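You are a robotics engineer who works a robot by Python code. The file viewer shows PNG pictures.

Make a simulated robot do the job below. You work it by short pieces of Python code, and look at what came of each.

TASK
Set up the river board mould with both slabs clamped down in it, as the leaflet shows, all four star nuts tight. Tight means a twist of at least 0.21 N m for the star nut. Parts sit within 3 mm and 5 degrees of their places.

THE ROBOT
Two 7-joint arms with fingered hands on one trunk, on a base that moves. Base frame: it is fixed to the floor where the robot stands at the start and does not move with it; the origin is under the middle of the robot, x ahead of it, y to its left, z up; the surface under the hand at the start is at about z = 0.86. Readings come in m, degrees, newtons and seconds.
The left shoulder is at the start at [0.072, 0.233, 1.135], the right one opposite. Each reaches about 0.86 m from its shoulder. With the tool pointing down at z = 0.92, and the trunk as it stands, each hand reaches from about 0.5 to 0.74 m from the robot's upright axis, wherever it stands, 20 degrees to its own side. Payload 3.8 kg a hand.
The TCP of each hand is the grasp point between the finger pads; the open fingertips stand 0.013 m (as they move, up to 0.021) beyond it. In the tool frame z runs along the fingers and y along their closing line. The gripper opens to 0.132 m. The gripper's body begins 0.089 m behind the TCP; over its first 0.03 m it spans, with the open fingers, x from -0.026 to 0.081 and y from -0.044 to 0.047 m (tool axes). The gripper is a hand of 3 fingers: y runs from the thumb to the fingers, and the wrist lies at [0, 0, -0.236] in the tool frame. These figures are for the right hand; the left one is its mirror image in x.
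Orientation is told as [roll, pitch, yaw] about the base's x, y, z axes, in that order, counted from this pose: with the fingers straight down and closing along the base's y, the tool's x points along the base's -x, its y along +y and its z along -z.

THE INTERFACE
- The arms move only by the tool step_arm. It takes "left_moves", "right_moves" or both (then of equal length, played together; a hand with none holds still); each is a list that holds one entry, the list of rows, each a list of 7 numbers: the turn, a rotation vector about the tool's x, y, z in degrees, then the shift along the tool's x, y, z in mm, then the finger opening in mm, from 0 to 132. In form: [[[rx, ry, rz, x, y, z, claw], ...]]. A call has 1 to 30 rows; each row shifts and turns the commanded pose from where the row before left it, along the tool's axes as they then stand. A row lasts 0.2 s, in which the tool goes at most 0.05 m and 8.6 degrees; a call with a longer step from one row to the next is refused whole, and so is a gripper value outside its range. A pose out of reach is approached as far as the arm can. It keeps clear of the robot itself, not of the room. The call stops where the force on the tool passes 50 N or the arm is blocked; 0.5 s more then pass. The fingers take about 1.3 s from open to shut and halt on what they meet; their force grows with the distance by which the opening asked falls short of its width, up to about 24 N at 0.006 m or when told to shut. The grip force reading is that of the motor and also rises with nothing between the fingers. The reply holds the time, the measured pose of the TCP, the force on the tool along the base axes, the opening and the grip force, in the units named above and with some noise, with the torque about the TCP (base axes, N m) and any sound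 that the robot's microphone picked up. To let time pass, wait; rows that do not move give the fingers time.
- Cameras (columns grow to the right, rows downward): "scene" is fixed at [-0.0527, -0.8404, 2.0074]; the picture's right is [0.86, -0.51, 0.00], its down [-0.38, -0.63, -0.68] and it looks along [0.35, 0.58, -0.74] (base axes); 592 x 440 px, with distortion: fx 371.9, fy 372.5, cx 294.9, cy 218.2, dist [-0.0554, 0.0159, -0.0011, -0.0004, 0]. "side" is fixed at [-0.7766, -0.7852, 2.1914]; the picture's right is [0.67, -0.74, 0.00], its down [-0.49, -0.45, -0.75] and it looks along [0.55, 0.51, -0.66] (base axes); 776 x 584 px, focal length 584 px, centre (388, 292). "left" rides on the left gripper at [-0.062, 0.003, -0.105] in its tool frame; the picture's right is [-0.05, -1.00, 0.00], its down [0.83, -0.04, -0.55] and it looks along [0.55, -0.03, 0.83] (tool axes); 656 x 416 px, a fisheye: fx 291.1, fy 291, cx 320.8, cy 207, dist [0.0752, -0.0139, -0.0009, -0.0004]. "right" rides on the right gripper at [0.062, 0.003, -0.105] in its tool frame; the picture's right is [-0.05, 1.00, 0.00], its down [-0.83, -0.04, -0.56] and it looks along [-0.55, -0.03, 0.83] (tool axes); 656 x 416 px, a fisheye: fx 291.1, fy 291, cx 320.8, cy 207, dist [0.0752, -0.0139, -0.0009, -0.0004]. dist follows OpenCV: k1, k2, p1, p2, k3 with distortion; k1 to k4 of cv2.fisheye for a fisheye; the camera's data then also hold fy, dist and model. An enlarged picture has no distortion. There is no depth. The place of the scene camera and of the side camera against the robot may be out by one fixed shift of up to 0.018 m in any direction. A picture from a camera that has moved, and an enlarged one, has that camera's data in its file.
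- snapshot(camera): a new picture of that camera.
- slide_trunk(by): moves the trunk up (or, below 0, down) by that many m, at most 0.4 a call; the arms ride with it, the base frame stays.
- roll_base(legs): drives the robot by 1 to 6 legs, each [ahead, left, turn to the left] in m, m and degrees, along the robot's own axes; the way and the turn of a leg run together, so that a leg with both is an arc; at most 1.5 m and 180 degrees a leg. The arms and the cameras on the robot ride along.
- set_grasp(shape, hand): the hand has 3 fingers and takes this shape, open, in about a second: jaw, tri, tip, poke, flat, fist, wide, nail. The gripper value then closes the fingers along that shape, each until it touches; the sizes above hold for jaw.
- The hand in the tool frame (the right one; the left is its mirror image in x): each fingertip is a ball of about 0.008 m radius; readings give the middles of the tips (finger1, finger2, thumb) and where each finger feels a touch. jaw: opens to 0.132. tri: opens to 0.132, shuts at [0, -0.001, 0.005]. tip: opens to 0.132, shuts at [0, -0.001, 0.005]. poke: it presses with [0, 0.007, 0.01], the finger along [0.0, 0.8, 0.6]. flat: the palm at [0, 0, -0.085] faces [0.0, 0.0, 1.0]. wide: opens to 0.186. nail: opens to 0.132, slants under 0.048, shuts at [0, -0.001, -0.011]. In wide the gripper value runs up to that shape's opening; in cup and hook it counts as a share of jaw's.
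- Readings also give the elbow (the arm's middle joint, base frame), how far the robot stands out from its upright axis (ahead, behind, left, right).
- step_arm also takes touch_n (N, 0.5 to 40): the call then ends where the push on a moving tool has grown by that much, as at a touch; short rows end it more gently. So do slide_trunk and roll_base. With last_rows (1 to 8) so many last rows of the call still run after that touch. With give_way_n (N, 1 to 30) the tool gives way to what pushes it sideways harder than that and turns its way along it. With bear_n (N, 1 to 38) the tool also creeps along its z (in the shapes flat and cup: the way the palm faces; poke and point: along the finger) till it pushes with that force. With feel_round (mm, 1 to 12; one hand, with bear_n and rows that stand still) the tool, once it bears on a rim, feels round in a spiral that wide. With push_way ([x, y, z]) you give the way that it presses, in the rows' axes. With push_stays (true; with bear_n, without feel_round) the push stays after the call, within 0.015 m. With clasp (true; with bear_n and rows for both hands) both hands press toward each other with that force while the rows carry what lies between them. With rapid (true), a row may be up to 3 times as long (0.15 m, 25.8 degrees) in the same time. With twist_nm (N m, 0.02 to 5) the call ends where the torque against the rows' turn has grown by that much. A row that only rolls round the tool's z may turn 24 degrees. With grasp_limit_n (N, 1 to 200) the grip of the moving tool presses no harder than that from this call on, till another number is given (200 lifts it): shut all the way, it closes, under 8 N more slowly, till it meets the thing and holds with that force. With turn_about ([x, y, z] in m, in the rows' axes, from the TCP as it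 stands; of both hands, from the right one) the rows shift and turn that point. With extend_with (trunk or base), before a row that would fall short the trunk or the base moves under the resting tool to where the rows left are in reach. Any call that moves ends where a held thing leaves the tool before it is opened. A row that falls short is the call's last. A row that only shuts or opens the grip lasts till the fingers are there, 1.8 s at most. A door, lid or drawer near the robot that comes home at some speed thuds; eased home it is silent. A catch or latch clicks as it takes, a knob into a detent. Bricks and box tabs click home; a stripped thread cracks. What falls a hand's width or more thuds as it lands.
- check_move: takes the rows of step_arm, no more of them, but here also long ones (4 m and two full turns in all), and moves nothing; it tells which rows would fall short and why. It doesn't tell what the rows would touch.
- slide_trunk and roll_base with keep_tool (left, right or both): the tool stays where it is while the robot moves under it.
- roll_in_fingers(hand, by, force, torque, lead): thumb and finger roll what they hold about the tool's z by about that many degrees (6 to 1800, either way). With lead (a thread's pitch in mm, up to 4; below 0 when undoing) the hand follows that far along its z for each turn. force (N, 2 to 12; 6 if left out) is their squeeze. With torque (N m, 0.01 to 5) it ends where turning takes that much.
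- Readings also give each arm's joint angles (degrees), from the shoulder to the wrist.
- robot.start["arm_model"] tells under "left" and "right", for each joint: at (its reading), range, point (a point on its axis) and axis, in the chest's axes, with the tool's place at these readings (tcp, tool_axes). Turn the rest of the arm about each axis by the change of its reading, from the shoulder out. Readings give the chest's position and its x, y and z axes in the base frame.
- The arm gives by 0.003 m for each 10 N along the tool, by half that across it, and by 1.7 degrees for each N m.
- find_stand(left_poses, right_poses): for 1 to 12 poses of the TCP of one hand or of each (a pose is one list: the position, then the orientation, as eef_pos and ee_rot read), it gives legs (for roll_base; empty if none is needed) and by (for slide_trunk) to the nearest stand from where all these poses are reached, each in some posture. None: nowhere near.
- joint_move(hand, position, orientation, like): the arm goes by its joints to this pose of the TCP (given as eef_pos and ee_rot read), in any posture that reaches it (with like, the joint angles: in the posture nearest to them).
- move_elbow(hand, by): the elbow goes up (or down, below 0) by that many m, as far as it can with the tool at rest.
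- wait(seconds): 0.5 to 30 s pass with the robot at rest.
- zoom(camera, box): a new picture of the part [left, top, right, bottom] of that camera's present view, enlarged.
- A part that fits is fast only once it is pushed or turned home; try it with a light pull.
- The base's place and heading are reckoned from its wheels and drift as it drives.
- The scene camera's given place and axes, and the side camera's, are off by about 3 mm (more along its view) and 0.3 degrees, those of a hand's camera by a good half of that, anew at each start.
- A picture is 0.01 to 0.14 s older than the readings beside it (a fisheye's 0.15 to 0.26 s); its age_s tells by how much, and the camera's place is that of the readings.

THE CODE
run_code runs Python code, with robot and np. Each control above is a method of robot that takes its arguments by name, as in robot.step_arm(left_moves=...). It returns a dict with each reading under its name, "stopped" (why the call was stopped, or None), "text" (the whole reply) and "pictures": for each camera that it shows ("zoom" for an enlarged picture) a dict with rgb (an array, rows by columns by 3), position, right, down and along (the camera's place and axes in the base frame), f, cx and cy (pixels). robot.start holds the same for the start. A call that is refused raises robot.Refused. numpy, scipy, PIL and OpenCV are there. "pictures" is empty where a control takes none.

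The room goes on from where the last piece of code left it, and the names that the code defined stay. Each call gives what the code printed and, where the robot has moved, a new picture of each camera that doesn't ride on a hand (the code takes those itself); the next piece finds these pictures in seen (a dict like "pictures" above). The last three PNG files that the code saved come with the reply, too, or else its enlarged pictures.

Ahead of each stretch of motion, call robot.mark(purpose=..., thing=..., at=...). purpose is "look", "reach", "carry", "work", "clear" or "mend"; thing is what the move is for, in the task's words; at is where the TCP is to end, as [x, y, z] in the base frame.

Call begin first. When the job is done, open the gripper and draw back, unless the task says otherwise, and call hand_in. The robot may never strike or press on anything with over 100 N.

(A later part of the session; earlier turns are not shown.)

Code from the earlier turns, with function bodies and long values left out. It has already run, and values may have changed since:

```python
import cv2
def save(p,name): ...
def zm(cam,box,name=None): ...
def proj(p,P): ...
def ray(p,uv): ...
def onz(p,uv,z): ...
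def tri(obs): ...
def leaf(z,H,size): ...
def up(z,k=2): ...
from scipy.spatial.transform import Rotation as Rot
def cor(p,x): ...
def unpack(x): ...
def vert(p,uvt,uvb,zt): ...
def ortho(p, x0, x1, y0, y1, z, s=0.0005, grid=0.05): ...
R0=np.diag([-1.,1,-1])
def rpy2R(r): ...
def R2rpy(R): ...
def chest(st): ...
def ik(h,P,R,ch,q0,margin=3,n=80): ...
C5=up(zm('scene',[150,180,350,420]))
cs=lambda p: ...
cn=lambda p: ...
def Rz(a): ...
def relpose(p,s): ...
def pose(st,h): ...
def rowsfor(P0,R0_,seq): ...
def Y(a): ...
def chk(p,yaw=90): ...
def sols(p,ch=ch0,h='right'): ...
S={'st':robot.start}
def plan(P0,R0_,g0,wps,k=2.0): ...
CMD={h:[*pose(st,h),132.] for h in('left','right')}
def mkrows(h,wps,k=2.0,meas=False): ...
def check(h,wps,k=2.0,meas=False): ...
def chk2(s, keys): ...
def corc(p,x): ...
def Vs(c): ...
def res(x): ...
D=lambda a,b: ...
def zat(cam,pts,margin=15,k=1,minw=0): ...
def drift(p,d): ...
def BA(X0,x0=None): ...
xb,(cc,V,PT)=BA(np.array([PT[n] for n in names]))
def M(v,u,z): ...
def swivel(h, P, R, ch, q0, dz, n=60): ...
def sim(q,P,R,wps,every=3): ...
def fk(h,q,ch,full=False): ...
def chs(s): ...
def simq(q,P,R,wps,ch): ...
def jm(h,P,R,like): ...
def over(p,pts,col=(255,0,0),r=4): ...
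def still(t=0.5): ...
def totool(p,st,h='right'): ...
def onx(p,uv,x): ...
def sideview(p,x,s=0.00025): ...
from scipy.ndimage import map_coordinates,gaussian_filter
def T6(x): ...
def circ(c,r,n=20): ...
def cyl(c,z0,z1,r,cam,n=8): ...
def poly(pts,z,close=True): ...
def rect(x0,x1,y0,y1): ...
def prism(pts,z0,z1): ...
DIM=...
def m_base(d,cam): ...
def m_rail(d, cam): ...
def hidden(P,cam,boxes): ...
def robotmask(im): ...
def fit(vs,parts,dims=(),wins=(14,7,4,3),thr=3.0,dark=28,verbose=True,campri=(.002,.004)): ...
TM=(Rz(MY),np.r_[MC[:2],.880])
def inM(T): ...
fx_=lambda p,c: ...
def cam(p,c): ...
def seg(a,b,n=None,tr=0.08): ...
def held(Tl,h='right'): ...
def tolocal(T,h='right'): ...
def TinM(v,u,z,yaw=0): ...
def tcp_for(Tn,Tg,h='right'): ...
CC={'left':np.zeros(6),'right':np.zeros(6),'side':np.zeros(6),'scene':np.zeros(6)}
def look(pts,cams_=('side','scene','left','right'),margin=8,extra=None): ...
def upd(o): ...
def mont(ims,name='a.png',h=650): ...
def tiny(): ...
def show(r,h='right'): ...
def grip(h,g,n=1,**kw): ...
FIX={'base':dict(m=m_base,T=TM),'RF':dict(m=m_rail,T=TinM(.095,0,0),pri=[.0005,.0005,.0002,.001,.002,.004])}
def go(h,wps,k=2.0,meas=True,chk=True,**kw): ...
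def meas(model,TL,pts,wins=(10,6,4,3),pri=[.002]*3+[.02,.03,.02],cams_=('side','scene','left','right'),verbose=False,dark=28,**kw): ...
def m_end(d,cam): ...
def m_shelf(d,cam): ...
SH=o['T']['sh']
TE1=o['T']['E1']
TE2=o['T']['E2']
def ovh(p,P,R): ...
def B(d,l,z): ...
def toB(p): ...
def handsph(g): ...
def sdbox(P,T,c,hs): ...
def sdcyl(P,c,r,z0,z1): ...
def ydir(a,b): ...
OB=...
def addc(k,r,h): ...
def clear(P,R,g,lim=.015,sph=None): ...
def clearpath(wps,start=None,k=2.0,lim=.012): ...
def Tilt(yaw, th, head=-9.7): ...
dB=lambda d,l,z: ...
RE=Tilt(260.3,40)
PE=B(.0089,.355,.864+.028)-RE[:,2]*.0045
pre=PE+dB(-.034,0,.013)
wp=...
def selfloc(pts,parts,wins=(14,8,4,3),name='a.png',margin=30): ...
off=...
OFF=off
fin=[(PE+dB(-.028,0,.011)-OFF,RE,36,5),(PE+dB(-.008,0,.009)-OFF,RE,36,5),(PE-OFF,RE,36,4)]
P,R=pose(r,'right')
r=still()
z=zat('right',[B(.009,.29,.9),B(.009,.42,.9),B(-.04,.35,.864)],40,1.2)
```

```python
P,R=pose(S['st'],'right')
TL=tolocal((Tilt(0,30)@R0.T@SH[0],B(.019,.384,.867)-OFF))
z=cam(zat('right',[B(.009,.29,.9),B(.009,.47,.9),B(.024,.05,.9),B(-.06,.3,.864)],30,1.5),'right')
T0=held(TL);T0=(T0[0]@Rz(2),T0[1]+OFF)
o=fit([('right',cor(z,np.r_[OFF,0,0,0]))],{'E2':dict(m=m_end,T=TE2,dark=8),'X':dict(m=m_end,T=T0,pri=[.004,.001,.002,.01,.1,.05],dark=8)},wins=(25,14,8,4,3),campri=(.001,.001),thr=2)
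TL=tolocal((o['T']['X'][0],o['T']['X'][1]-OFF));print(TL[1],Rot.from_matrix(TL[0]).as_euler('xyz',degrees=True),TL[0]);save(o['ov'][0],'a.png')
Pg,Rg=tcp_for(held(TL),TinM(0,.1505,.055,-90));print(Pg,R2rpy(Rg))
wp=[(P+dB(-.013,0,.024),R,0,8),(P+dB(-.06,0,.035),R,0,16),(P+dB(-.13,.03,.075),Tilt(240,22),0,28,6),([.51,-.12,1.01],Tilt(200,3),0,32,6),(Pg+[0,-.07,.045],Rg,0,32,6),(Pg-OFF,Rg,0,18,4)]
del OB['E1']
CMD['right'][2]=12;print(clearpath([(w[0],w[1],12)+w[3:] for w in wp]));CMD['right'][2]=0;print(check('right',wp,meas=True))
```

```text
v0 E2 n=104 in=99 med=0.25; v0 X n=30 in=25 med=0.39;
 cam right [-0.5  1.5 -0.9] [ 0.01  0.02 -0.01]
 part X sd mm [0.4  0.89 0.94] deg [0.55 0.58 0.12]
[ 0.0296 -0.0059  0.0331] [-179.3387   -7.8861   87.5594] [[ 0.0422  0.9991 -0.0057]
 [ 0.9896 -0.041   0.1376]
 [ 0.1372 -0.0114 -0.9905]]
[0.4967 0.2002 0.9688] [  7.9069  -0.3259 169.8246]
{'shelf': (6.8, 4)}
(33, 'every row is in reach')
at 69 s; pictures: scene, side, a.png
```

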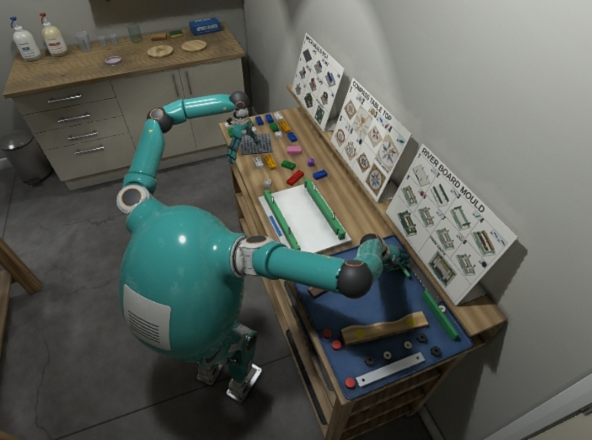

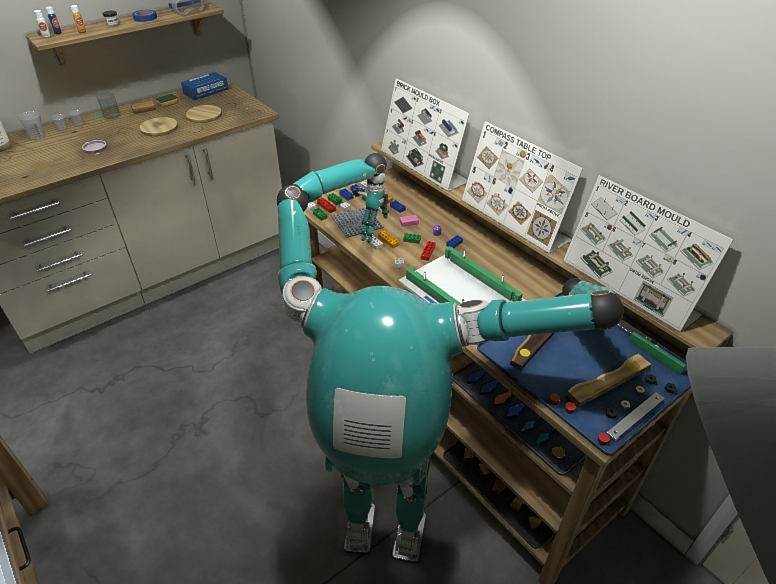

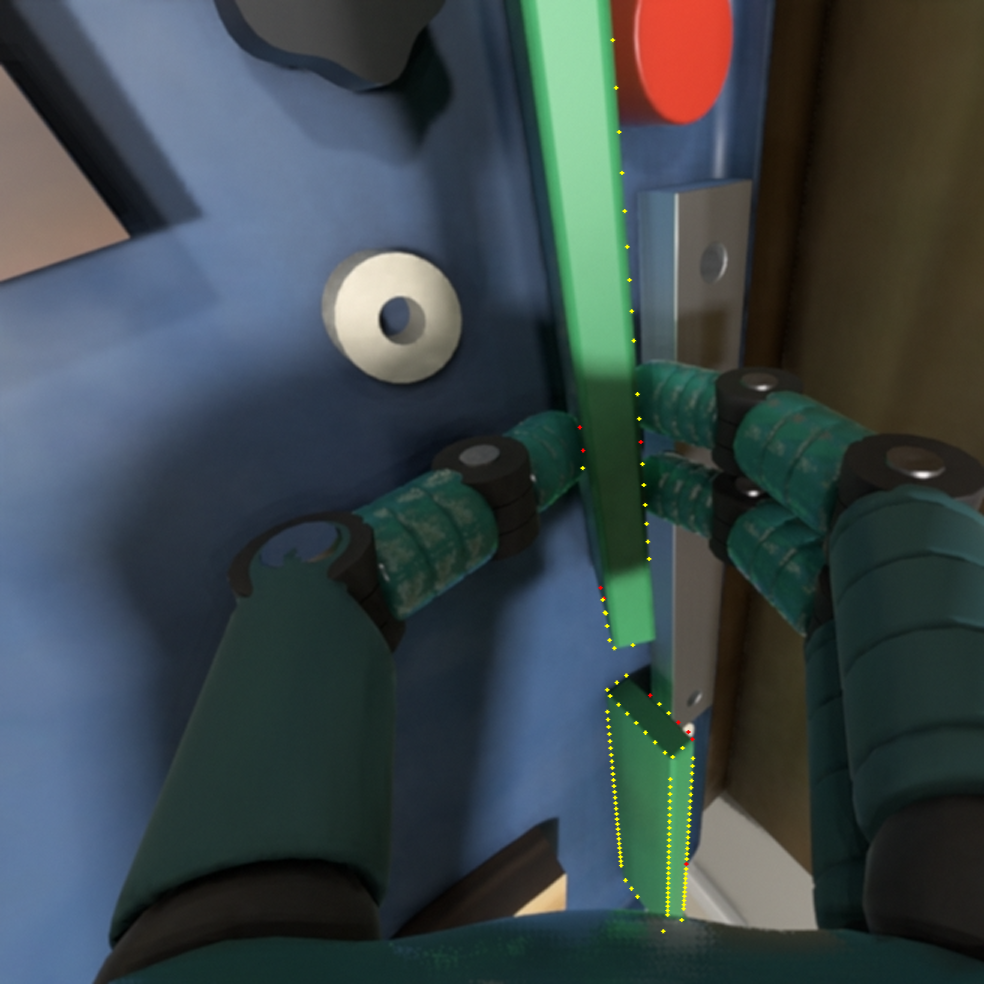

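```python
robot.mark(purpose='carry',thing='first end plate into the left grooves',at=list(Pg+[0,0,-.054]))
wp[0]=(P+dB(-.015,0,.023),R,0,8)
r=go('right',wp,grasp_limit_n=200);r=still();print(r['right_fingertips'],r['right_mean force'])
ptsL=[M(-.13,.185,.88),M(.13,.185,.88),M(-.1,.15,.98),M(.1,.15,.98),M(-.13,-.1,.88),M(.13,-.1,.88)]
CC['right']=np.r_[OFF,0,0,0]
o=meas(m_end,TL,ptsL,wins=(25,14,8,4,3),pri=[.004]*3+[.03,.1,.05],verbose=True);mont(o['ov'],h=560)
```

```text
t=76.9 | pos [0.4923, 0.2027, 0.967] rot [7.7, -0.3, 170.4] F [-0.9, -0.4, -0.1] M [0.03, 0.01, 0.02] w 0.0128 gf 23.8 q [117, 39, -78, 72, -77, 99, 11] elbz 1.1886
   > right_touch: [[0.0111, 0.0056, 0.0032], [-0.0121, 0.0068, 0.0023], [0.0, -0.0062, 0.0031]]
   err mm [-4.1 -0.3 -1.5] deg [ 0.2  -0.06  0.57]
[[0.0115, 0.0123, 0.0038], [-0.0113, 0.0116, 0.0038], [0.0003, -0.0108, 0.0037]] [-0.16, -0.69, -0.73]
 v0 base n=97 in=95 med=0.33; v0 RF n=139 in=130 med=0.40; v0 RN n=107 in=101 med=0.23; v0 X n=87 in=58 med=0.83; v1 base n=81 in=77 med=0.23; v1 RF n=124 in=114 med=0.42; v1 RN n=90 in=84 med=0.38; v1 X n=71 in=44 med=0.83; v2 base n=169 in=164 med=0.09; v2 RF n=85 in=82 med=0.48; v2 RN n=119 in=112 med=0.20; v2 X n=89 in=69 med=0.49; v3 base n=39 in=39 med=0.19; v3 RF n=43 in=43 med=0.10; v3 RN n=139 in=119 med=0.56; v3 X n=65 in=54 med=0.57;
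 cam left [-0.5 -0.5  0.4] [ 0.05 -0.03  0.02]
 cam right [-1.  -0.1  0.7] [ 0.07 -0.06 -0.2 ]
 cam scene [-0.4 -1.3 -0.6] [ 0.04 -0.03  0.03]
 cam side [-0.5 -0.1  0.5] [ 0.02  0.02 -0.03]
 part RF sd mm [0.09 0.08 0.11] deg [0.03 0.09 0.03]
 part RN sd mm [0.08 0.08 0.08] deg [0.03 0.09 0.03]
 part X sd mm [0.08 0.1  0.11] deg [0.08 0.12 0.05]
part in mould (array([ -3.48, 148.85,  54.95]), array([ -1.07,  -0.92, -90.51]))
at 77 s; pictures: scene, side, t.png, a.png
```

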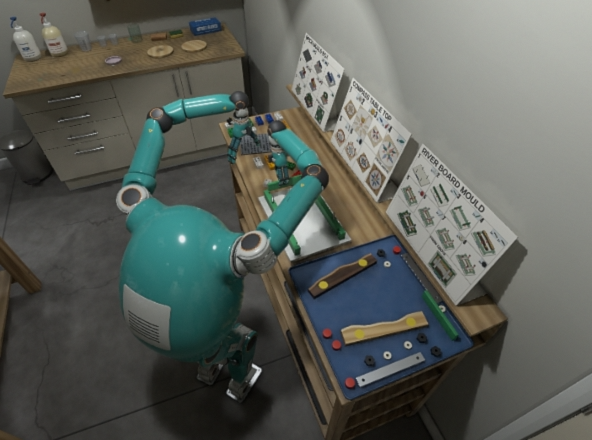

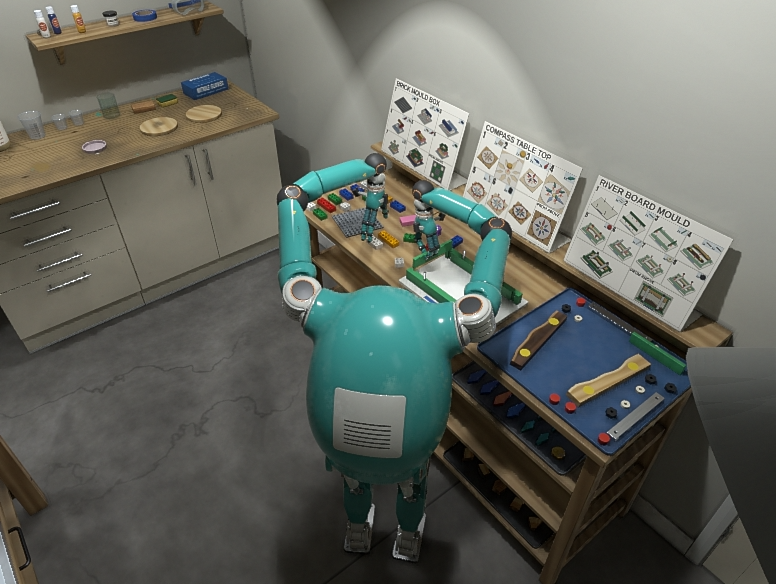

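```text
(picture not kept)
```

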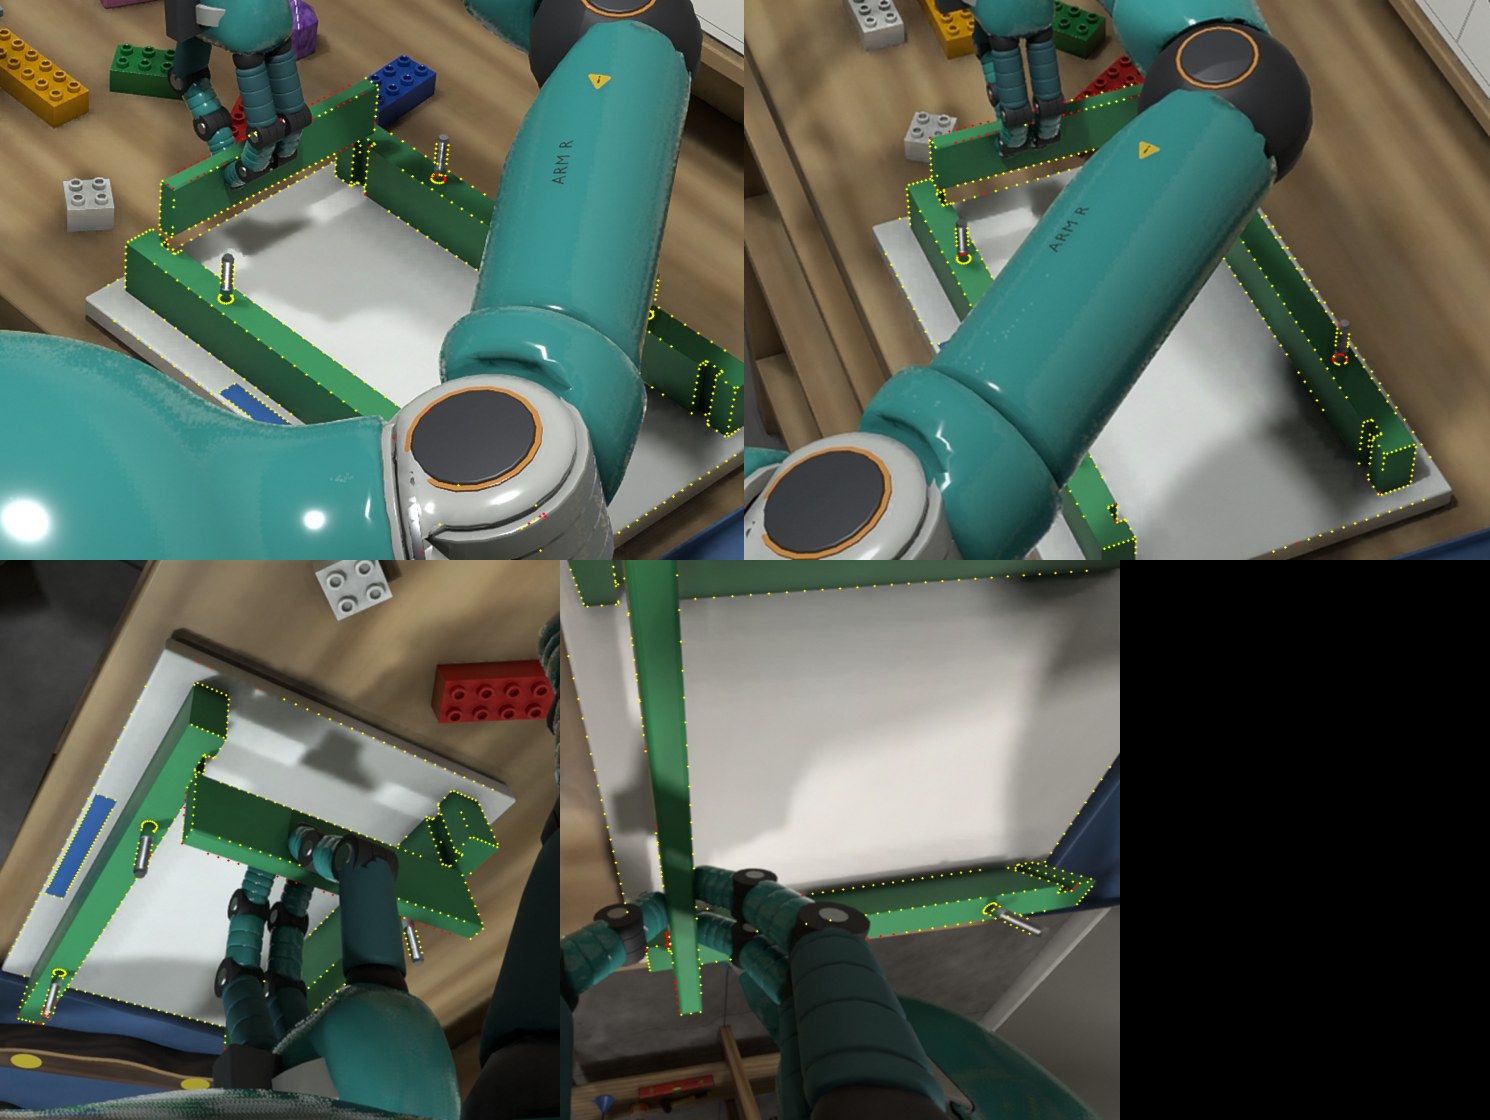

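```python
def rbox(c,hs,r,cam):
    c=np.array(c,float);hi=np.array(hs)-r;f=[]
    for ax in range(3):
        a,b=[i for i in range(3) if i!=ax]
        for sa in(-1,1):
            for sb in(-1,1):
                p=c.copy();p[a]+=sa*hi[a];p[b]+=sb*hi[b];v=cam-p
                fa=v[a]*sa>r;fb=v[b]*sb>r
                if fa==fb: continue
                n=np.zeros(3);n[a]=-v[b];n[b]=v[a];n/=np.linalg.norm(n)
                if n[a]*sa+n[b]*sb<0:n=-n
                e=np.zeros(3);e[ax]=hi[ax];f.append(seg(p+r*n-e,p+r*n+e,5 if hs[ax]<.01 else 12 if hs[ax]<.035 else 28))
    return f
DIM.update(el=.0888,et=.006,eh=.040,er=.0015)
def m_end(d,cam):
    hs=(d['et'],d['el'],d['eh']/2)
    return rbox((0,0,hs[2]),hs,d['er'],cam),[((0,0,hs[2]),np.array(hs)-.0008)]
vs=look(ptsL)
o=fit(vs,{**FIX,'X':dict(m=m_end,T=o['T']['X'],pri=[.002]*3+[.02,.03,.02],dark=15)},dims=('el','et','eh','er'),wins=(6,4,3));print(inM(o['T']['X']),inM(o['T']['RF']),inM(o['T']['RN']));save(o['ov'][2],'a.png')
```

```text
v0 base n=97 in=95 med=0.35; v0 RF n=139 in=130 med=0.41; v0 RN n=107 in=101 med=0.24; v0 X n=77 in=75 med=0.36; v1 base n=82 in=79 med=0.19; v1 RF n=124 in=116 med=0.41; v1 RN n=91 in=84 med=0.37; v1 X n=53 in=53 med=0.24; v2 base n=168 in=162 med=0.10; v2 RF n=88 in=81 med=0.46; v2 RN n=122 in=113 med=0.21; v2 X n=76 in=75 med=0.18; v3 base n=39 in=39 med=0.32; v3 RF n=43 in=43 med=0.13; v3 RN n=141 in=121 med=0.47; v3 X n=56 in=50 med=0.30;
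 cam left [-0.  -0.  -0.4] [-0.03 -0.    0.01]
 cam right [ 0.2  0.4 -0.6] [-0.1   0.03 -0.02]
 cam scene [ 0.4 -0.4 -0.7] [0.03 0.   0.01]
 cam side [ 0.  -0.5 -0.4] [ 0.02 -0.01  0.01]
 part RF sd mm [0.09 0.08 0.11] deg [0.03 0.09 0.03]
 part RN sd mm [0.08 0.08 0.08] deg [0.02 0.09 0.03]
 part X sd mm [0.09 0.1  0.22] deg [0.07 0.18 0.04]
{'el': 89.2, 'et': 5.9, 'eh': 37.8, 'er': 0.29}
(array([ -3.24, 149.19,  54.61]), array([ -1.02,  -0.24, -90.53])) (array([95.34,  0.64,  0.98]), array([ 0.07, -0.2 ,  0.13])) (array([-94.41,   0.57,   1.03]), array([  -0.06,    0.32, -180.  ]))
at 77 s; pictures: a.png
```

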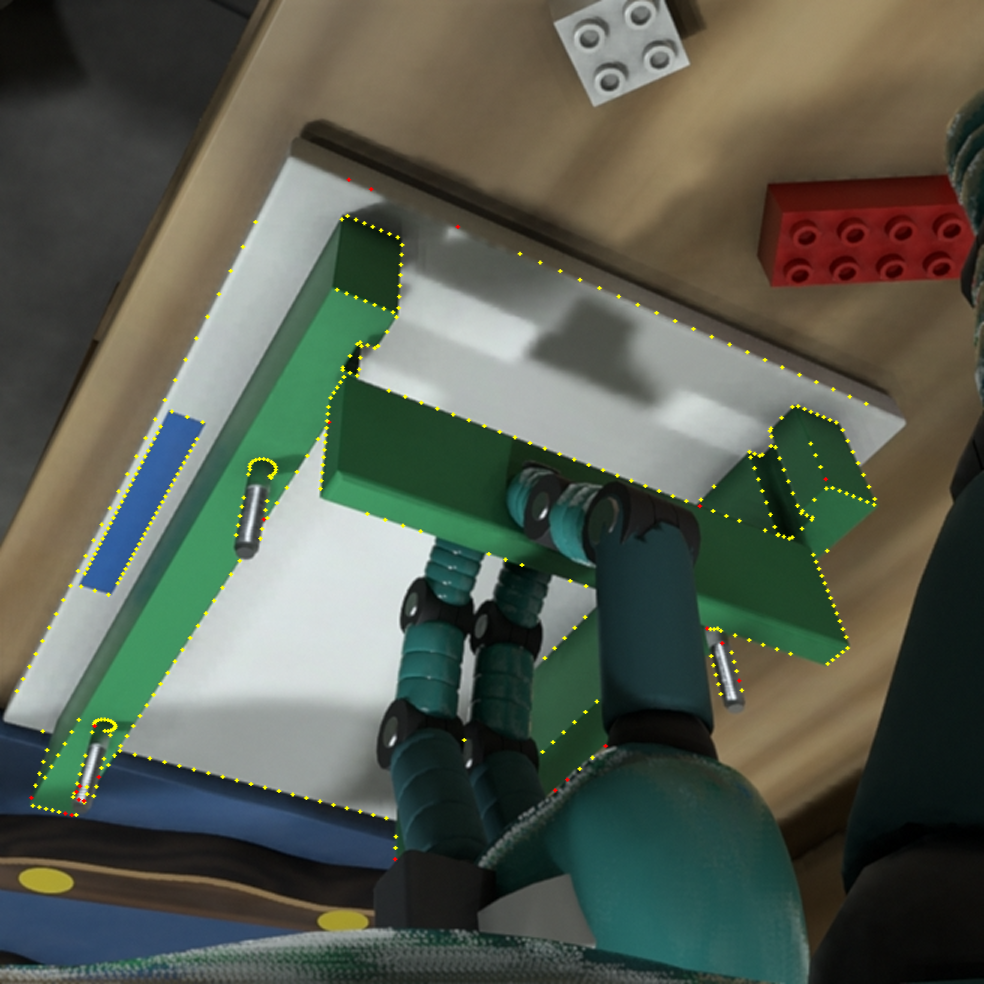

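```python
DIM.update(el=.0893,et=.006,eh=.0383,er=.0006)
FIX['RF']['T']=o['T']['RF'];FIX['RN']['T']=o['T']['RN']
TL=tolocal(o['T']['X'])
Pg,Rg=tcp_for(o['T']['X'],TinM(.0003,.1506,.0445,-90))
r=go('right',[(Pg,Rg,0,4,1)],k=1);r=still()
o=meas(m_end,TL,ptsL,dark=15)
```

```text
t=78.6 | pos [0.4941, 0.2022, 0.9575] rot [7.6, 0.9, 170.4] F [0.2, -0.2, -0.2] M [0.03, 0.03, 0.01] w 0.0129 gf 24.3 q [116, 39, -79, 72, -79, 98, 12] elbz 1.1848
   > right_touch: [[0.0109, 0.0058, 0.0033], [-0.0114, 0.0062, 0.0033], [-0.0002, -0.006, 0.003]]
   err mm [-1.4 -0.8  1.3] deg [-0.26  0.06 -0.54]
part in mould (array([ -0.6 , 149.37,  44.65]), array([  0.07,  -0.48, -90.34]))
at 79 s; pictures: scene, side, t.png
```

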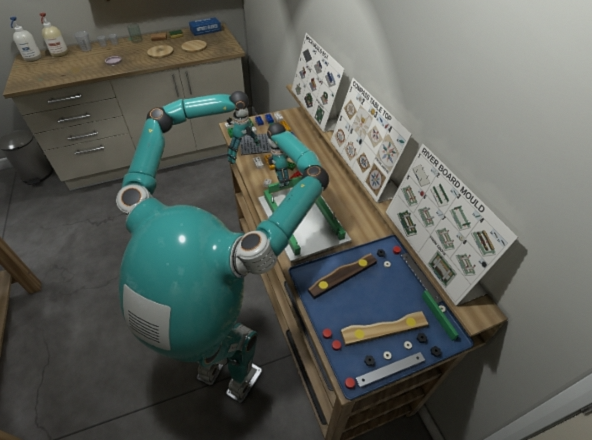

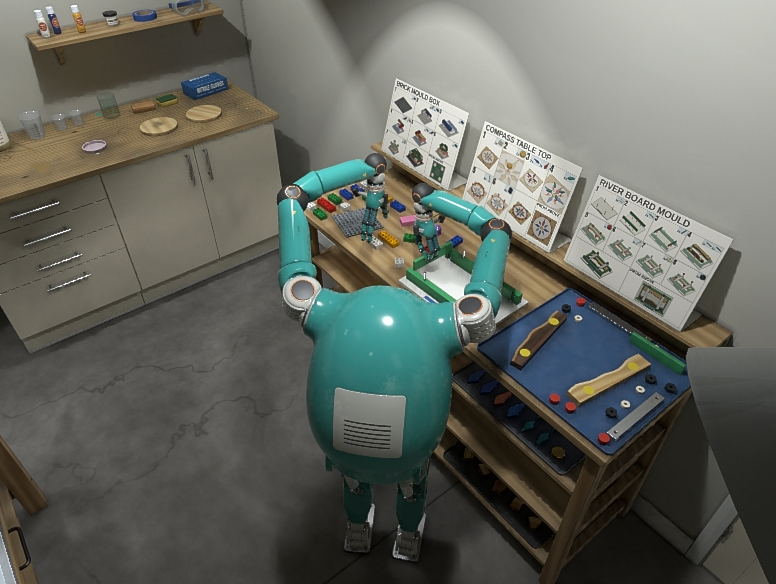

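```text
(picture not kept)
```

```python
Pg,Rg=tcp_for(o['T']['X'],TinM(.0003,.1506,.0428,-90))
r=go('right',[(Pg,Rg,0,1.5,1)],k=1);r=still()
o=meas(m_end,TL,ptsL,dark=15)
```

```text
t=80.2 | pos [0.4957, 0.2025, 0.9545] rot [7.1, 1.0, 170.9] F [-0.3, -0.5, -0.3] M [0.04, -0.01, -0.01] w 0.0129 gf 24.2 q [116, 39, -79, 73, -79, 97, 11] elbz 1.1828
   > right_touch: [[0.011, 0.0063, 0.0026], [-0.0118, 0.0071, 0.0032], [-0.0002, -0.0055, 0.0033]]
   err mm [ 0.6 -0.3 -0.9] deg [-0.01 -0.18  0.16]
part in mould (array([  0.6 , 150.96,  42.94]), array([  0.29,   0.04, -89.88]))
at 81 s; pictures: scene, side, t.png
```

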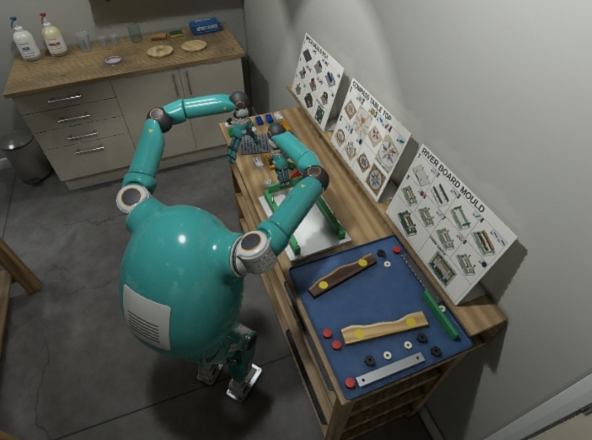

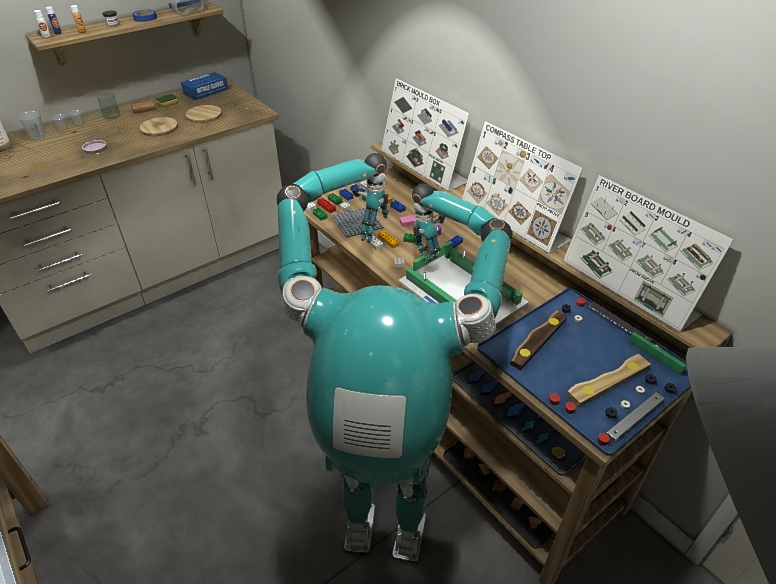

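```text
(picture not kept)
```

```python
P1,R1_=tcp_for(o['T']['X'],TinM(.0003,.1506,.036,-90));P2,_=tcp_for(o['T']['X'],TinM(.0003,.1506,-.0005,-90))
r=go('right',[(P1,R1_,0,2,1),(P2,R1_,0,5)],k=1,touch_n=3);r=still();print(r['right_mean force'],r['right_moment'])
o=meas(m_end,TL,ptsL,dark=15)
```

```text
t=83.7 | pos [0.4937, 0.2036, 0.9149] rot [7.1, 1.0, 170.9] F [-0.1, -0.3, 0.9] M [-0.01, -0.01, -0.02] w 0.013 gf 23.5 q [113, 38, -80, 74, -81, 93, 12] elbz 1.165
   > right_touch: [[0.0111, 0.0057, 0.0036], [-0.0126, 0.0067, 0.0021], [-0.0003, -0.0066, 0.0032]]
   > stopped in row 12 (right hand): the force on the tool changed by as much as was asked; the commanded pose now lies on the row's line, as far along as the tool got
[0.15, 0.47, -0.14] [0.02, 0.05, 0.03]
part in mould (array([ -0.53, 150.47,   2.03]), array([  0.11,  -0.27, -89.85]))
at 84 s; pictures: scene, side, t.png
```

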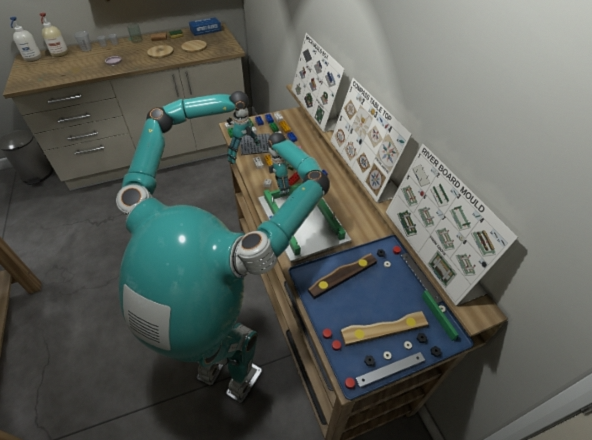

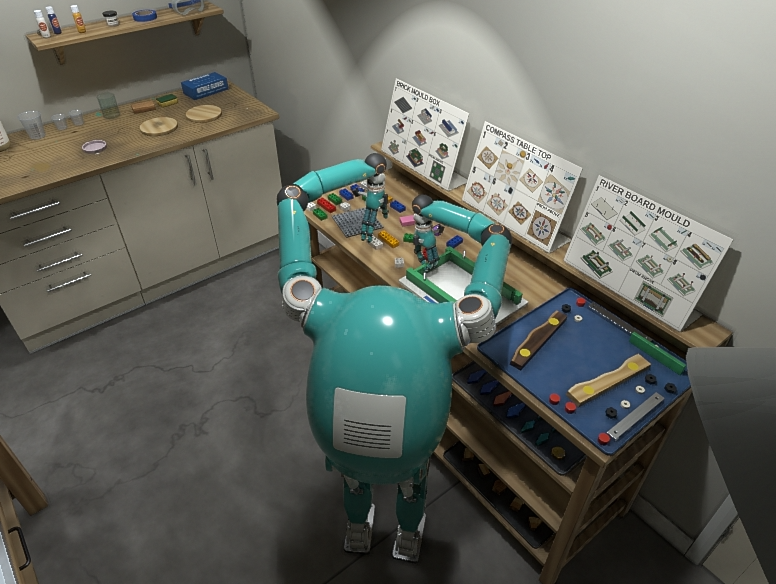

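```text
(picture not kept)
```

```python
FIX['EL']=dict(m=m_end,T=o['T']['X'],pri=[.0005,.0005,.0005,.002,.004,.004],dark=15)
OB['EL']=lambda P:sdbox(P,TM,[0,.1505,.02],[.089,.006,.02])
def orthoT(p,T,z,x0,x1,y0,y1,s=.00025):
    xs=np.arange(x0,x1,s);ys=np.arange(y0,y1,s);YY,XX=np.meshgrid(ys,xs)
    uv=proj(p,np.c_[XX.ravel(),YY.ravel(),np.full(XX.size,z)]@T[0].T+T[1]).astype(np.float32)
    return cv2.remap(p['rgb'],uv[:,0].reshape(XX.shape),uv[:,1].reshape(XX.shape),cv2.INTER_LINEAR),xs,ys
TD=(ydir(PT['dn'],PT['df']),np.r_[((PT['dn']+PT['df'])/2)[:2],.864]);TLi=(ydir(PT['ln'],PT['lf']),np.r_[((PT['ln']+PT['lf'])/2)[:2],.864])
ims=[];OUT={}
for nm,T in(('dark',TD),('light',TLi)):
    z=cam(zat('scene',np.array([[.04,.15,.02],[-.04,-.15,.02],[.04,-.15,0],[-.04,.15,0]])@T[0].T+T[1],3,2),'scene')
    im,xs,ys=orthoT(z,T,.022,-.05,.04,-.16,.16)
    f=gaussian_filter(im.astype(float),(1,1,0));wood=f[...,0]>f[...,2]
    yy=np.arange(-.14,.1401,.01);e=[xs[np.argmax(wood[:,np.argmin(abs(ys-y))])] for y in yy];OUT[nm]=(yy,np.array(e));print(nm,(np.array(e)*1000).round(1))
    for y,x in zip(yy,e): cv2.circle(im,(int((y+.16)/.00025),int((x+.05)/.00025)),2,(255,0,0),-1)
    for x in(0,.02): cv2.line(im,(0,int((x+.05)/.00025)),(60,int((x+.05)/.00025)),(255,255,0),1)
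    ims.append(im)
save(np.vstack(ims),'a.png')
```

```text
dark [-15.5 -17.  -19.2 -22.5 -25.  -26.5 -27.5 -27.2 -26.7 -26.7 -27.2 -28.2 -30.  -31.7 -32.2 -31.7 -29.7 -27.2 -24.  -21.2 -19.2 -17.2 -17.5 -19.  -20.  -20.7
 -21.  -20.2 -19. ]
light [-27.7 -30.5 -32.  -33.2 -32.7 -30.5 -28.2 -25.5 -23.2 -22.2 -22.  -22.  -22.5 -22.  -21.2 -19.  -17.2 -15.7 -15.5 -16.5 -18.5 -21.2 -25.  -27.7 -28.5 -29.
 -29.  -28.5 -28. ]
at 84 s; pictures: a.png
```

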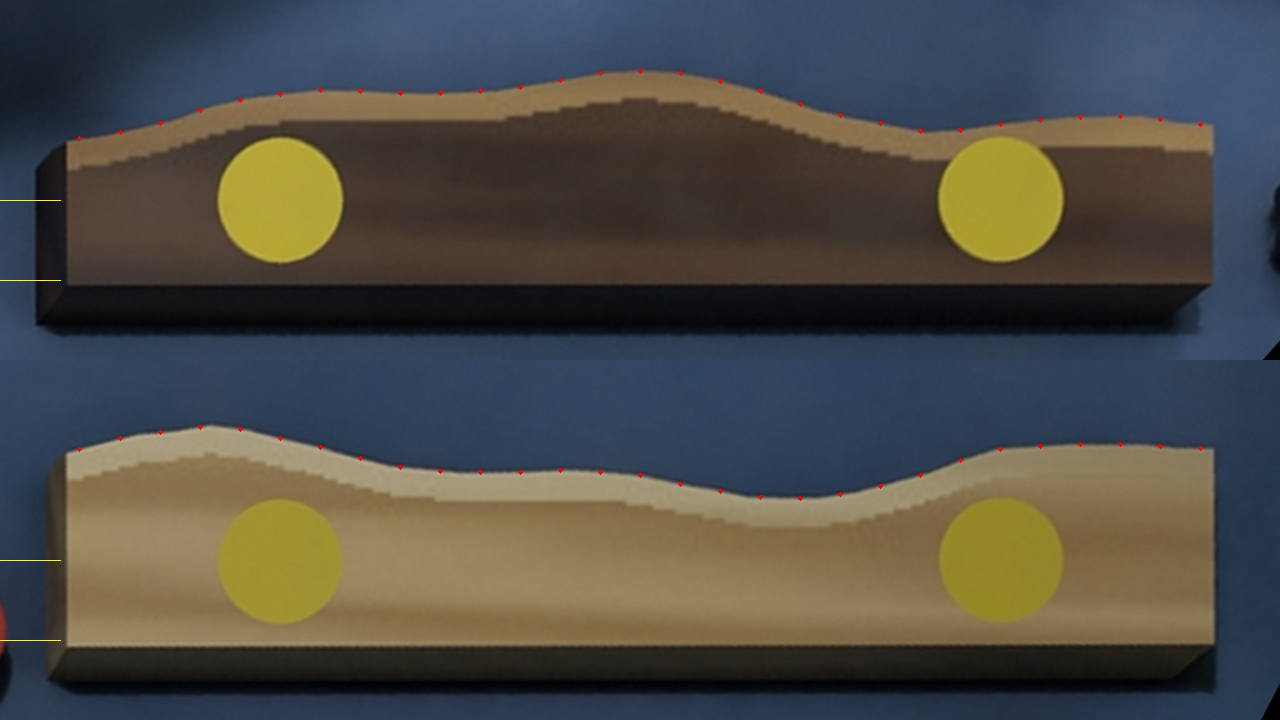

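```python
OB['dark']=lambda P:sdbox(P,TD,[-.0055,0,.011],[.0265,.1435,.011]);OB['light']=lambda P:sdbox(P,TLi,[-.004,0,.011],[.025,.1435,.011])
OB['floor']=lambda P:P[:,2]-.866
print(toB(TLi[1]+TLi[0]@[-.028,.1435,.022]),toB(TLi[1]+TLi[0]@[-.029,.11,.022]))
for th in(45,48,50):
    for l in(.185,.192):
        for g,hc in((36,.030),(40,.032)):
            R_=Tilt(260.3,th);P_=B(.023,l,.864+hc)-R_[:,2]*.0045;print(th,l,g,clear(P_,R_,g,.02))
```

```text
[-0.024   0.1646  0.886 ] [-0.057   0.1703  0.886 ]
45 0.185 36 {'shelf': 9.3, 'floor': 1.6, 'light': 5.8, 'E2': 5.9}
45 0.185 40 {'shelf': 7.4, 'floor': 2.2, 'light': 5.9, 'E2': 7.9}
45 0.192 36 {'shelf': 9.3, 'floor': 1.6, 'light': 12.7, 'E2': 5.9}
45 0.192 40 {'shelf': 7.4, 'floor': 2.2, 'light': 12.8, 'E2': 7.9}
48 0.185 36 {'shelf': 12.8, 'floor': 0.6, 'light': 5.7, 'E2': 5.5}
48 0.185 40 {'shelf': 10.3, 'floor': 1.2, 'light': 5.6, 'E2': 6.8}
48 0.192 36 {'shelf': 12.8, 'floor': 0.6, 'light': 12.7, 'E2': 5.5}
48 0.192 40 {'shelf': 10.3, 'floor': 1.2, 'light': 12.6, 'E2': 6.8}
50 0.185 36 {'shelf': 14.3, 'floor': 0.0, 'light': 5.8, 'E2': 4.8}
50 0.185 40 {'shelf': 11.8, 'floor': 0.5, 'light': 5.7, 'E2': 6.1}
50 0.192 36 {'shelf': 14.3, 'floor': 0.0, 'light': 12.7, 'E2': 4.8}
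50 0.192 40 {'shelf': 11.8, 'floor': 0.5, 'light': 12.6, 'E2': 6.1}
at 84 s; pictures: none, as the robot has not moved
```

```python
P,R=pose(S['st'],'right')
RE=Tilt(260.3,46);PE=B(.023,.188,.864+.0308)-RE[:,2]*.0045
pre=PE+dB(-.036,0,.012)
wp=[(P+[0,0,.085],R,36,25),([.53,-.08,1.01],Tilt(200,8),36,36,8),(B(-.13,.25,.965),Tilt(245,35),36,32,8),(B(-.06,.195,.928)-OFF,RE,36,25,6),(pre-OFF+[0,0,.002],RE,36,14)]
fin=[(PE+dB(-.008,0,.008)-OFF,RE,36,5),(PE-OFF,RE,36,4)]
CMD['right'][2]=32
print(clearpath(wp));print(clearpath(fin,start=(pre-OFF,RE,36),k=1))
out=[(PE+dB(-.015,0,.02),RE,12),(PE+dB(-.06,.01,.035),RE,12),(B(-.13,.27,.96),Tilt(240,25),12),([.52,-.2,1.0],Tilt(200,3),12),(M(.055,-.15,.97),Y(172),12)]
c=check('right',wp+fin+out,meas=True);print(c);tiny()
if 'every' in c[1]:
    robot.mark(purpose='clear',thing='first end plate',at=list(P+[0,0,.085]))
    r=grip('right',32)
    robot.mark(purpose='reach',thing='second end plate',at=list(PE))
    r=go('right',wp);r=still()
    off,o=selfloc([B(.024,.25,.9),B(.024,.03,.9),B(0,.15,1.0),B(-.06,.1,.864)],{'E2':dict(m=m_end,T=(TE2[0],TE2[1]+[0,0,.0005]),dark=8),'sh':dict(m=m_shelf,T=SH,dark=5)})
```

```text
{'EL': (9.7, 0), 'light': (10.6, 31), 'shelf': (11.4, 31)}
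{'light': (8.7, 8), 'shelf': (5.8, 6), 'E2': (6.2, 8), 'floor': (2.1, 9)}
(56, 'right hand would fall short: row 11, 12, 13, 14, 15, 16, 17, 18, 19, 20, 21, 22, 23 (row 11: joint 2 at its end (1 is at the shoulder); short by 0.047 m and 7.0 degrees; another posture of the arm reaches the last pose; with extend_with the robot looks for a place from which the rows are in reach)')
at 84 s; pictures: scene, side, t.png
```

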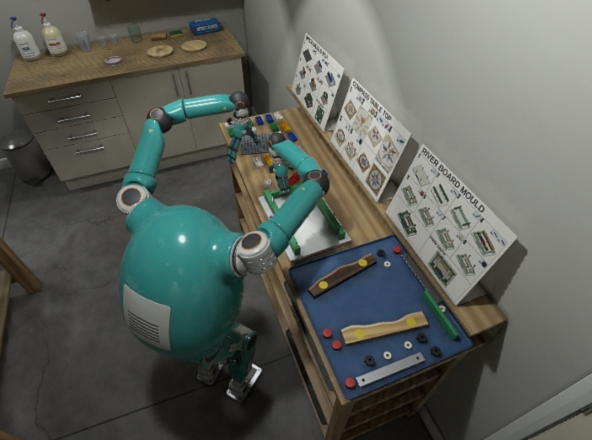

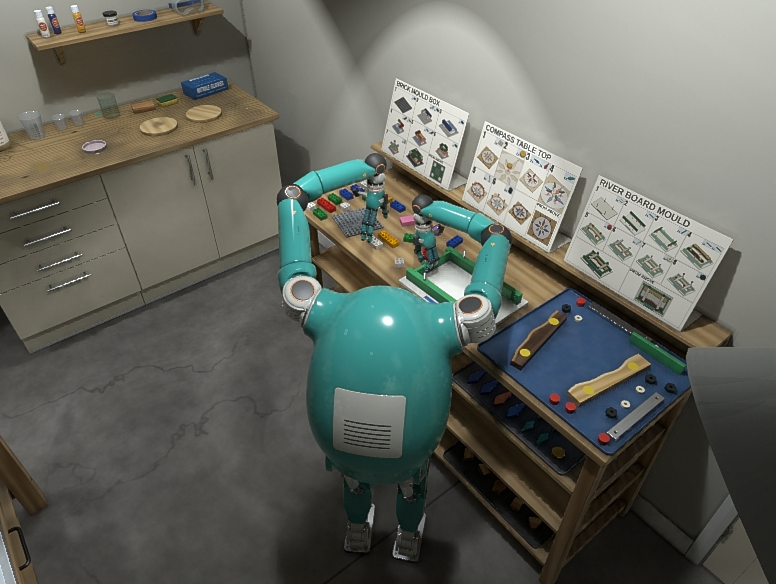

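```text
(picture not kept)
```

```python
cur=S['st']['robot x, y, heading']
def emu(P,R,s):
    Rr=Rz(cur[2]-s[2]);return Rr@(np.array(P)-[s[0],s[1],0])+[cur[0],cur[1],0],Rr@R
def Lpark(tilt=14,P=(.415,.365,1.04),yaw=107): return np.array(P),Y(yaw)@Rot.from_euler('y',tilt,degrees=True).as_matrix()
def echk(s,wps):
    P0,Rr=pose(S['st'],'right');seq=[(P0+[0,0,.09],Rr,30)]+[(*emu(w[0],w[1],s),30) for w in wps]
    Pl,Rl=pose(S['st'],'left');lp=emu(*Lpark(),s)
    t=robot.check_move(right_moves=[rowsfor(P0,Rr,seq)],left_moves=[rowsfor(Pl,Rl,[(*lp,132)]*len(seq))])['text'].split('\n')
    return [l[:150] for l in t if 'short' in l]
mid=lambda y:([.52,-.2,1.0],Y(y))
def trip(p,yp,m,ym,Rp=None):
    Rp=Y(yp) if Rp is None else Rp;p=np.array(p)
    return [(M(0,0,1.0),Y(150)),mid((150+yp)/2),(np.r_[p[:2],.94]-Rp[:,2]*[.03,.03,0],Rp),(p,Rp),(np.r_[p[:2],.94]-Rp[:,2]*[.03,.03,0],Rp),mid((yp+ym)/2),(np.r_[m[:2],1.0],Y(ym)),(m,Y(ym))]
trips={'E2':trip(PE,260,M(.055,-.15,.91),172,RE),'light':trip([.48,-.515,.88],-18+360*0,M(.04,0,.9),82),'p1':trip([.308,-.428,.875],90,M(-.063,-.09,.915),150),'p2':trip([.312,-.476,.875],90,M(-.063,.09,.915),150),'p3':trip([.278,-.594,.875],90,M(.063,.09,.915),150),
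'bar1':trip([.41,-.626,.875],169,M(0,.09,.93),172),'n4':trip([.5685,-.657,.875],90,M(.095,.09,.95),150),'n3':trip([.37,-.571,.875],90,M(-.095,.09,.95),170),'w3':trip([.431,-.586,.87],90,M(-.095,-.09,.95),150)}
for s in [(.118,.023,-3),(.09,.0,8),(.06,-.015,16)]:
    print(s)
    for k,w in trips.items():
        e=echk(s,w)
        if e: print('   ',k,e)
tiny()
```

```text
(0.118, 0.023, -3)
    p3 ['right hand would fall short: row 4, 6 (row 4: joint 2 at its end (1 is at the shoulder); short by 0.032 m and 2.0 degrees; another posture of the arm ']
(0.09, 0.0, 8)
    p1 ['right hand would fall short: row 4, 5, 6, 7 (row 4: joint 2, 4 at its end (1 is at the shoulder); short by 0.126 m and 12.0 degrees; another posture o']
    p2 ['right hand would fall short: row 4, 5, 6, 7 (row 4: joint 2, 4 at its end (1 is at the shoulder); short by 0.087 m and 8.0 degrees; another posture of']
    p3 ['right hand would fall short: row 4, 5, 6, 7 (row 4: joint 2 at its end (1 is at the shoulder); short by 0.184 m and 12.0 degrees; another posture of t']
(0.06, -0.015, 16)
    p1 ['right hand would fall short: row 4, 5, 6, 7 (row 4: joint 2, 4 at its end (1 is at the shoulder); short by 0.135 m and 13.0 degrees; another posture o']
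    p2 ['right hand would fall short: row 4, 5, 6, 7 (row 4: joint 2, 4 at its end (1 is at the shoulder); short by 0.126 m and 11.0 degrees; another posture o']
    p3 ['right hand would fall short: row 4, 5, 6, 7 (row 4: joint 2 at its end (1 is at the shoulder); short by 0.231 m and 15.0 degrees; another posture of t']
    n3 ['right hand would fall short: row 4, 5, 6, 7 (row 4: joint 2 at its end (1 is at the shoulder); short by 0.126 m and 10.0 degrees; another posture of t']
at 84 s; pictures: scene, side, t.png
```

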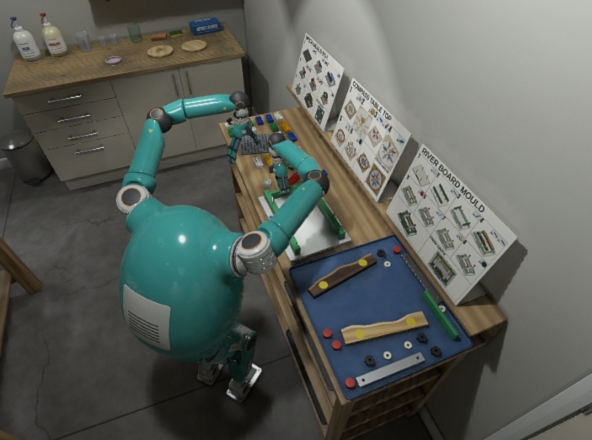

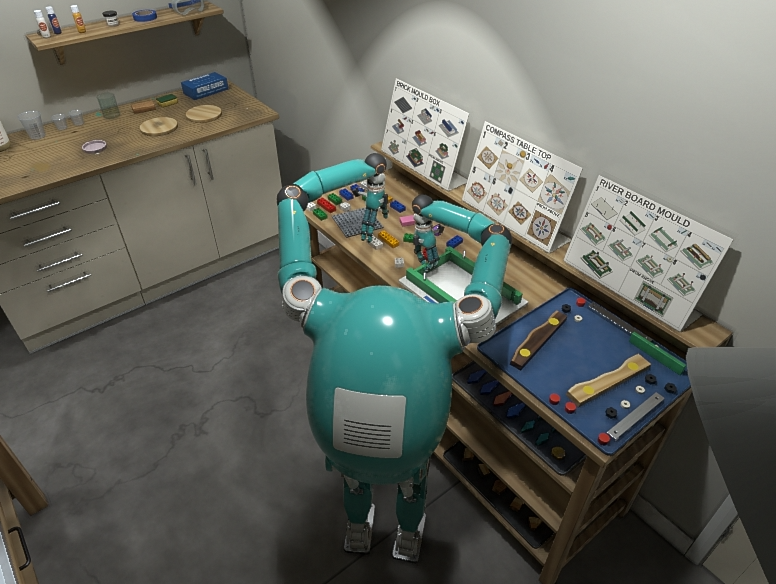

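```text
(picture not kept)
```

```python
c5=cam(C5,'scene')
for uv in[(500,170),(550,225),(532,295),(490,490),(440,538),(592,615)]:
    d=ray(c5,uv);print((c5['position']+d*(0-c5['position'][1])/d[1]).round(3),end=' ')
s=(.12,.02,-5.5)
print()
for k in('p1','p3','n4','n3','w3','bar1'): print(k,echk(s,trips[k]))
def go2(wl,wr,k=2.0,dry=False,**kw):
    def mk(h,w): return plan(*pose(S['st'],h),CMD[h][2],w,k)
    sl,sr=mk('left',wl),mk('right',wr);n=max(len(sl),len(sr));sl+=[sl[-1]]*(n-len(sl));sr+=[sr[-1]]*(n-len(sr))
    rl,rr=rowsfor(*pose(S['st'],'left'),sl),rowsfor(*pose(S['st'],'right'),sr)
    t=robot.check_move(left_moves=[rl],right_moves=[rr])['text']
    if 'short' in t or dry: print(n,t);return None
    r=robot.step_arm(left_moves=[rl],right_moves=[rr],**kw);show(r,'left');show(r,'right');CMD['left']=list(sl[-1]);CMD['right']=list(sr[-1]);return r
P,R=pose(S['st'],'right')
lp=emu(*Lpark(),s);rp=emu([.50,-.17,1.02],Y(160),s);print(lp[0],rp[0],R2rpy(rp[1]))
CMD['right'][2]=32
wl=[(lp[0],lp[1],132,40,6)];wr=[(P+[0,0,.09],R,36,22),(rp[0],rp[1],36,28,6)]
go2(wl,wr,dry=True);CMD['right'][2]=0;tiny()
```

```text
[0.16  0.    1.069] [0.198 0.    0.964] [0.166 0.    0.869] [0.067 0.    0.546] [-0.006  0.     0.497] [0.155 0.    0.086] 
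p1 []
p3 []
n4 []
n3 []
w3 []
bar1 []
[0.0137 0.4071 1.04  ] [0.4139 0.042  1.02  ] [   0.     0.  -161.4]
13 every row is in reach
left fingertips at the last pose, as now bent (base frame): [[-0.036, 0.353, 1.032], [-0.017, 0.339, 1.038], [0.057, 0.469, 1.037]]
right fingertips at the last pose, as now bent (base frame): [[0.43, 0.035, 1.015], [0.407, 0.027, 1.016], [0.411, 0.052, 1.017]]
at 84 s; pictures: scene, side, t.png
```

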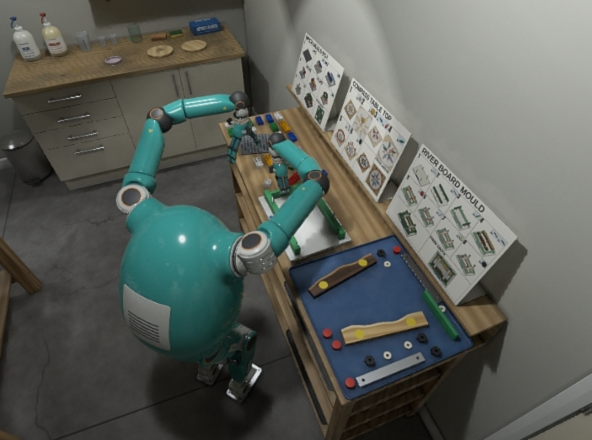

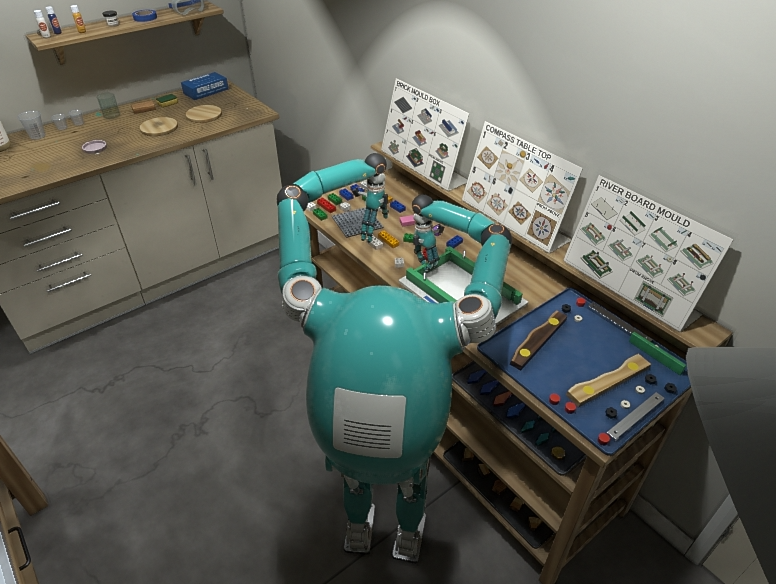

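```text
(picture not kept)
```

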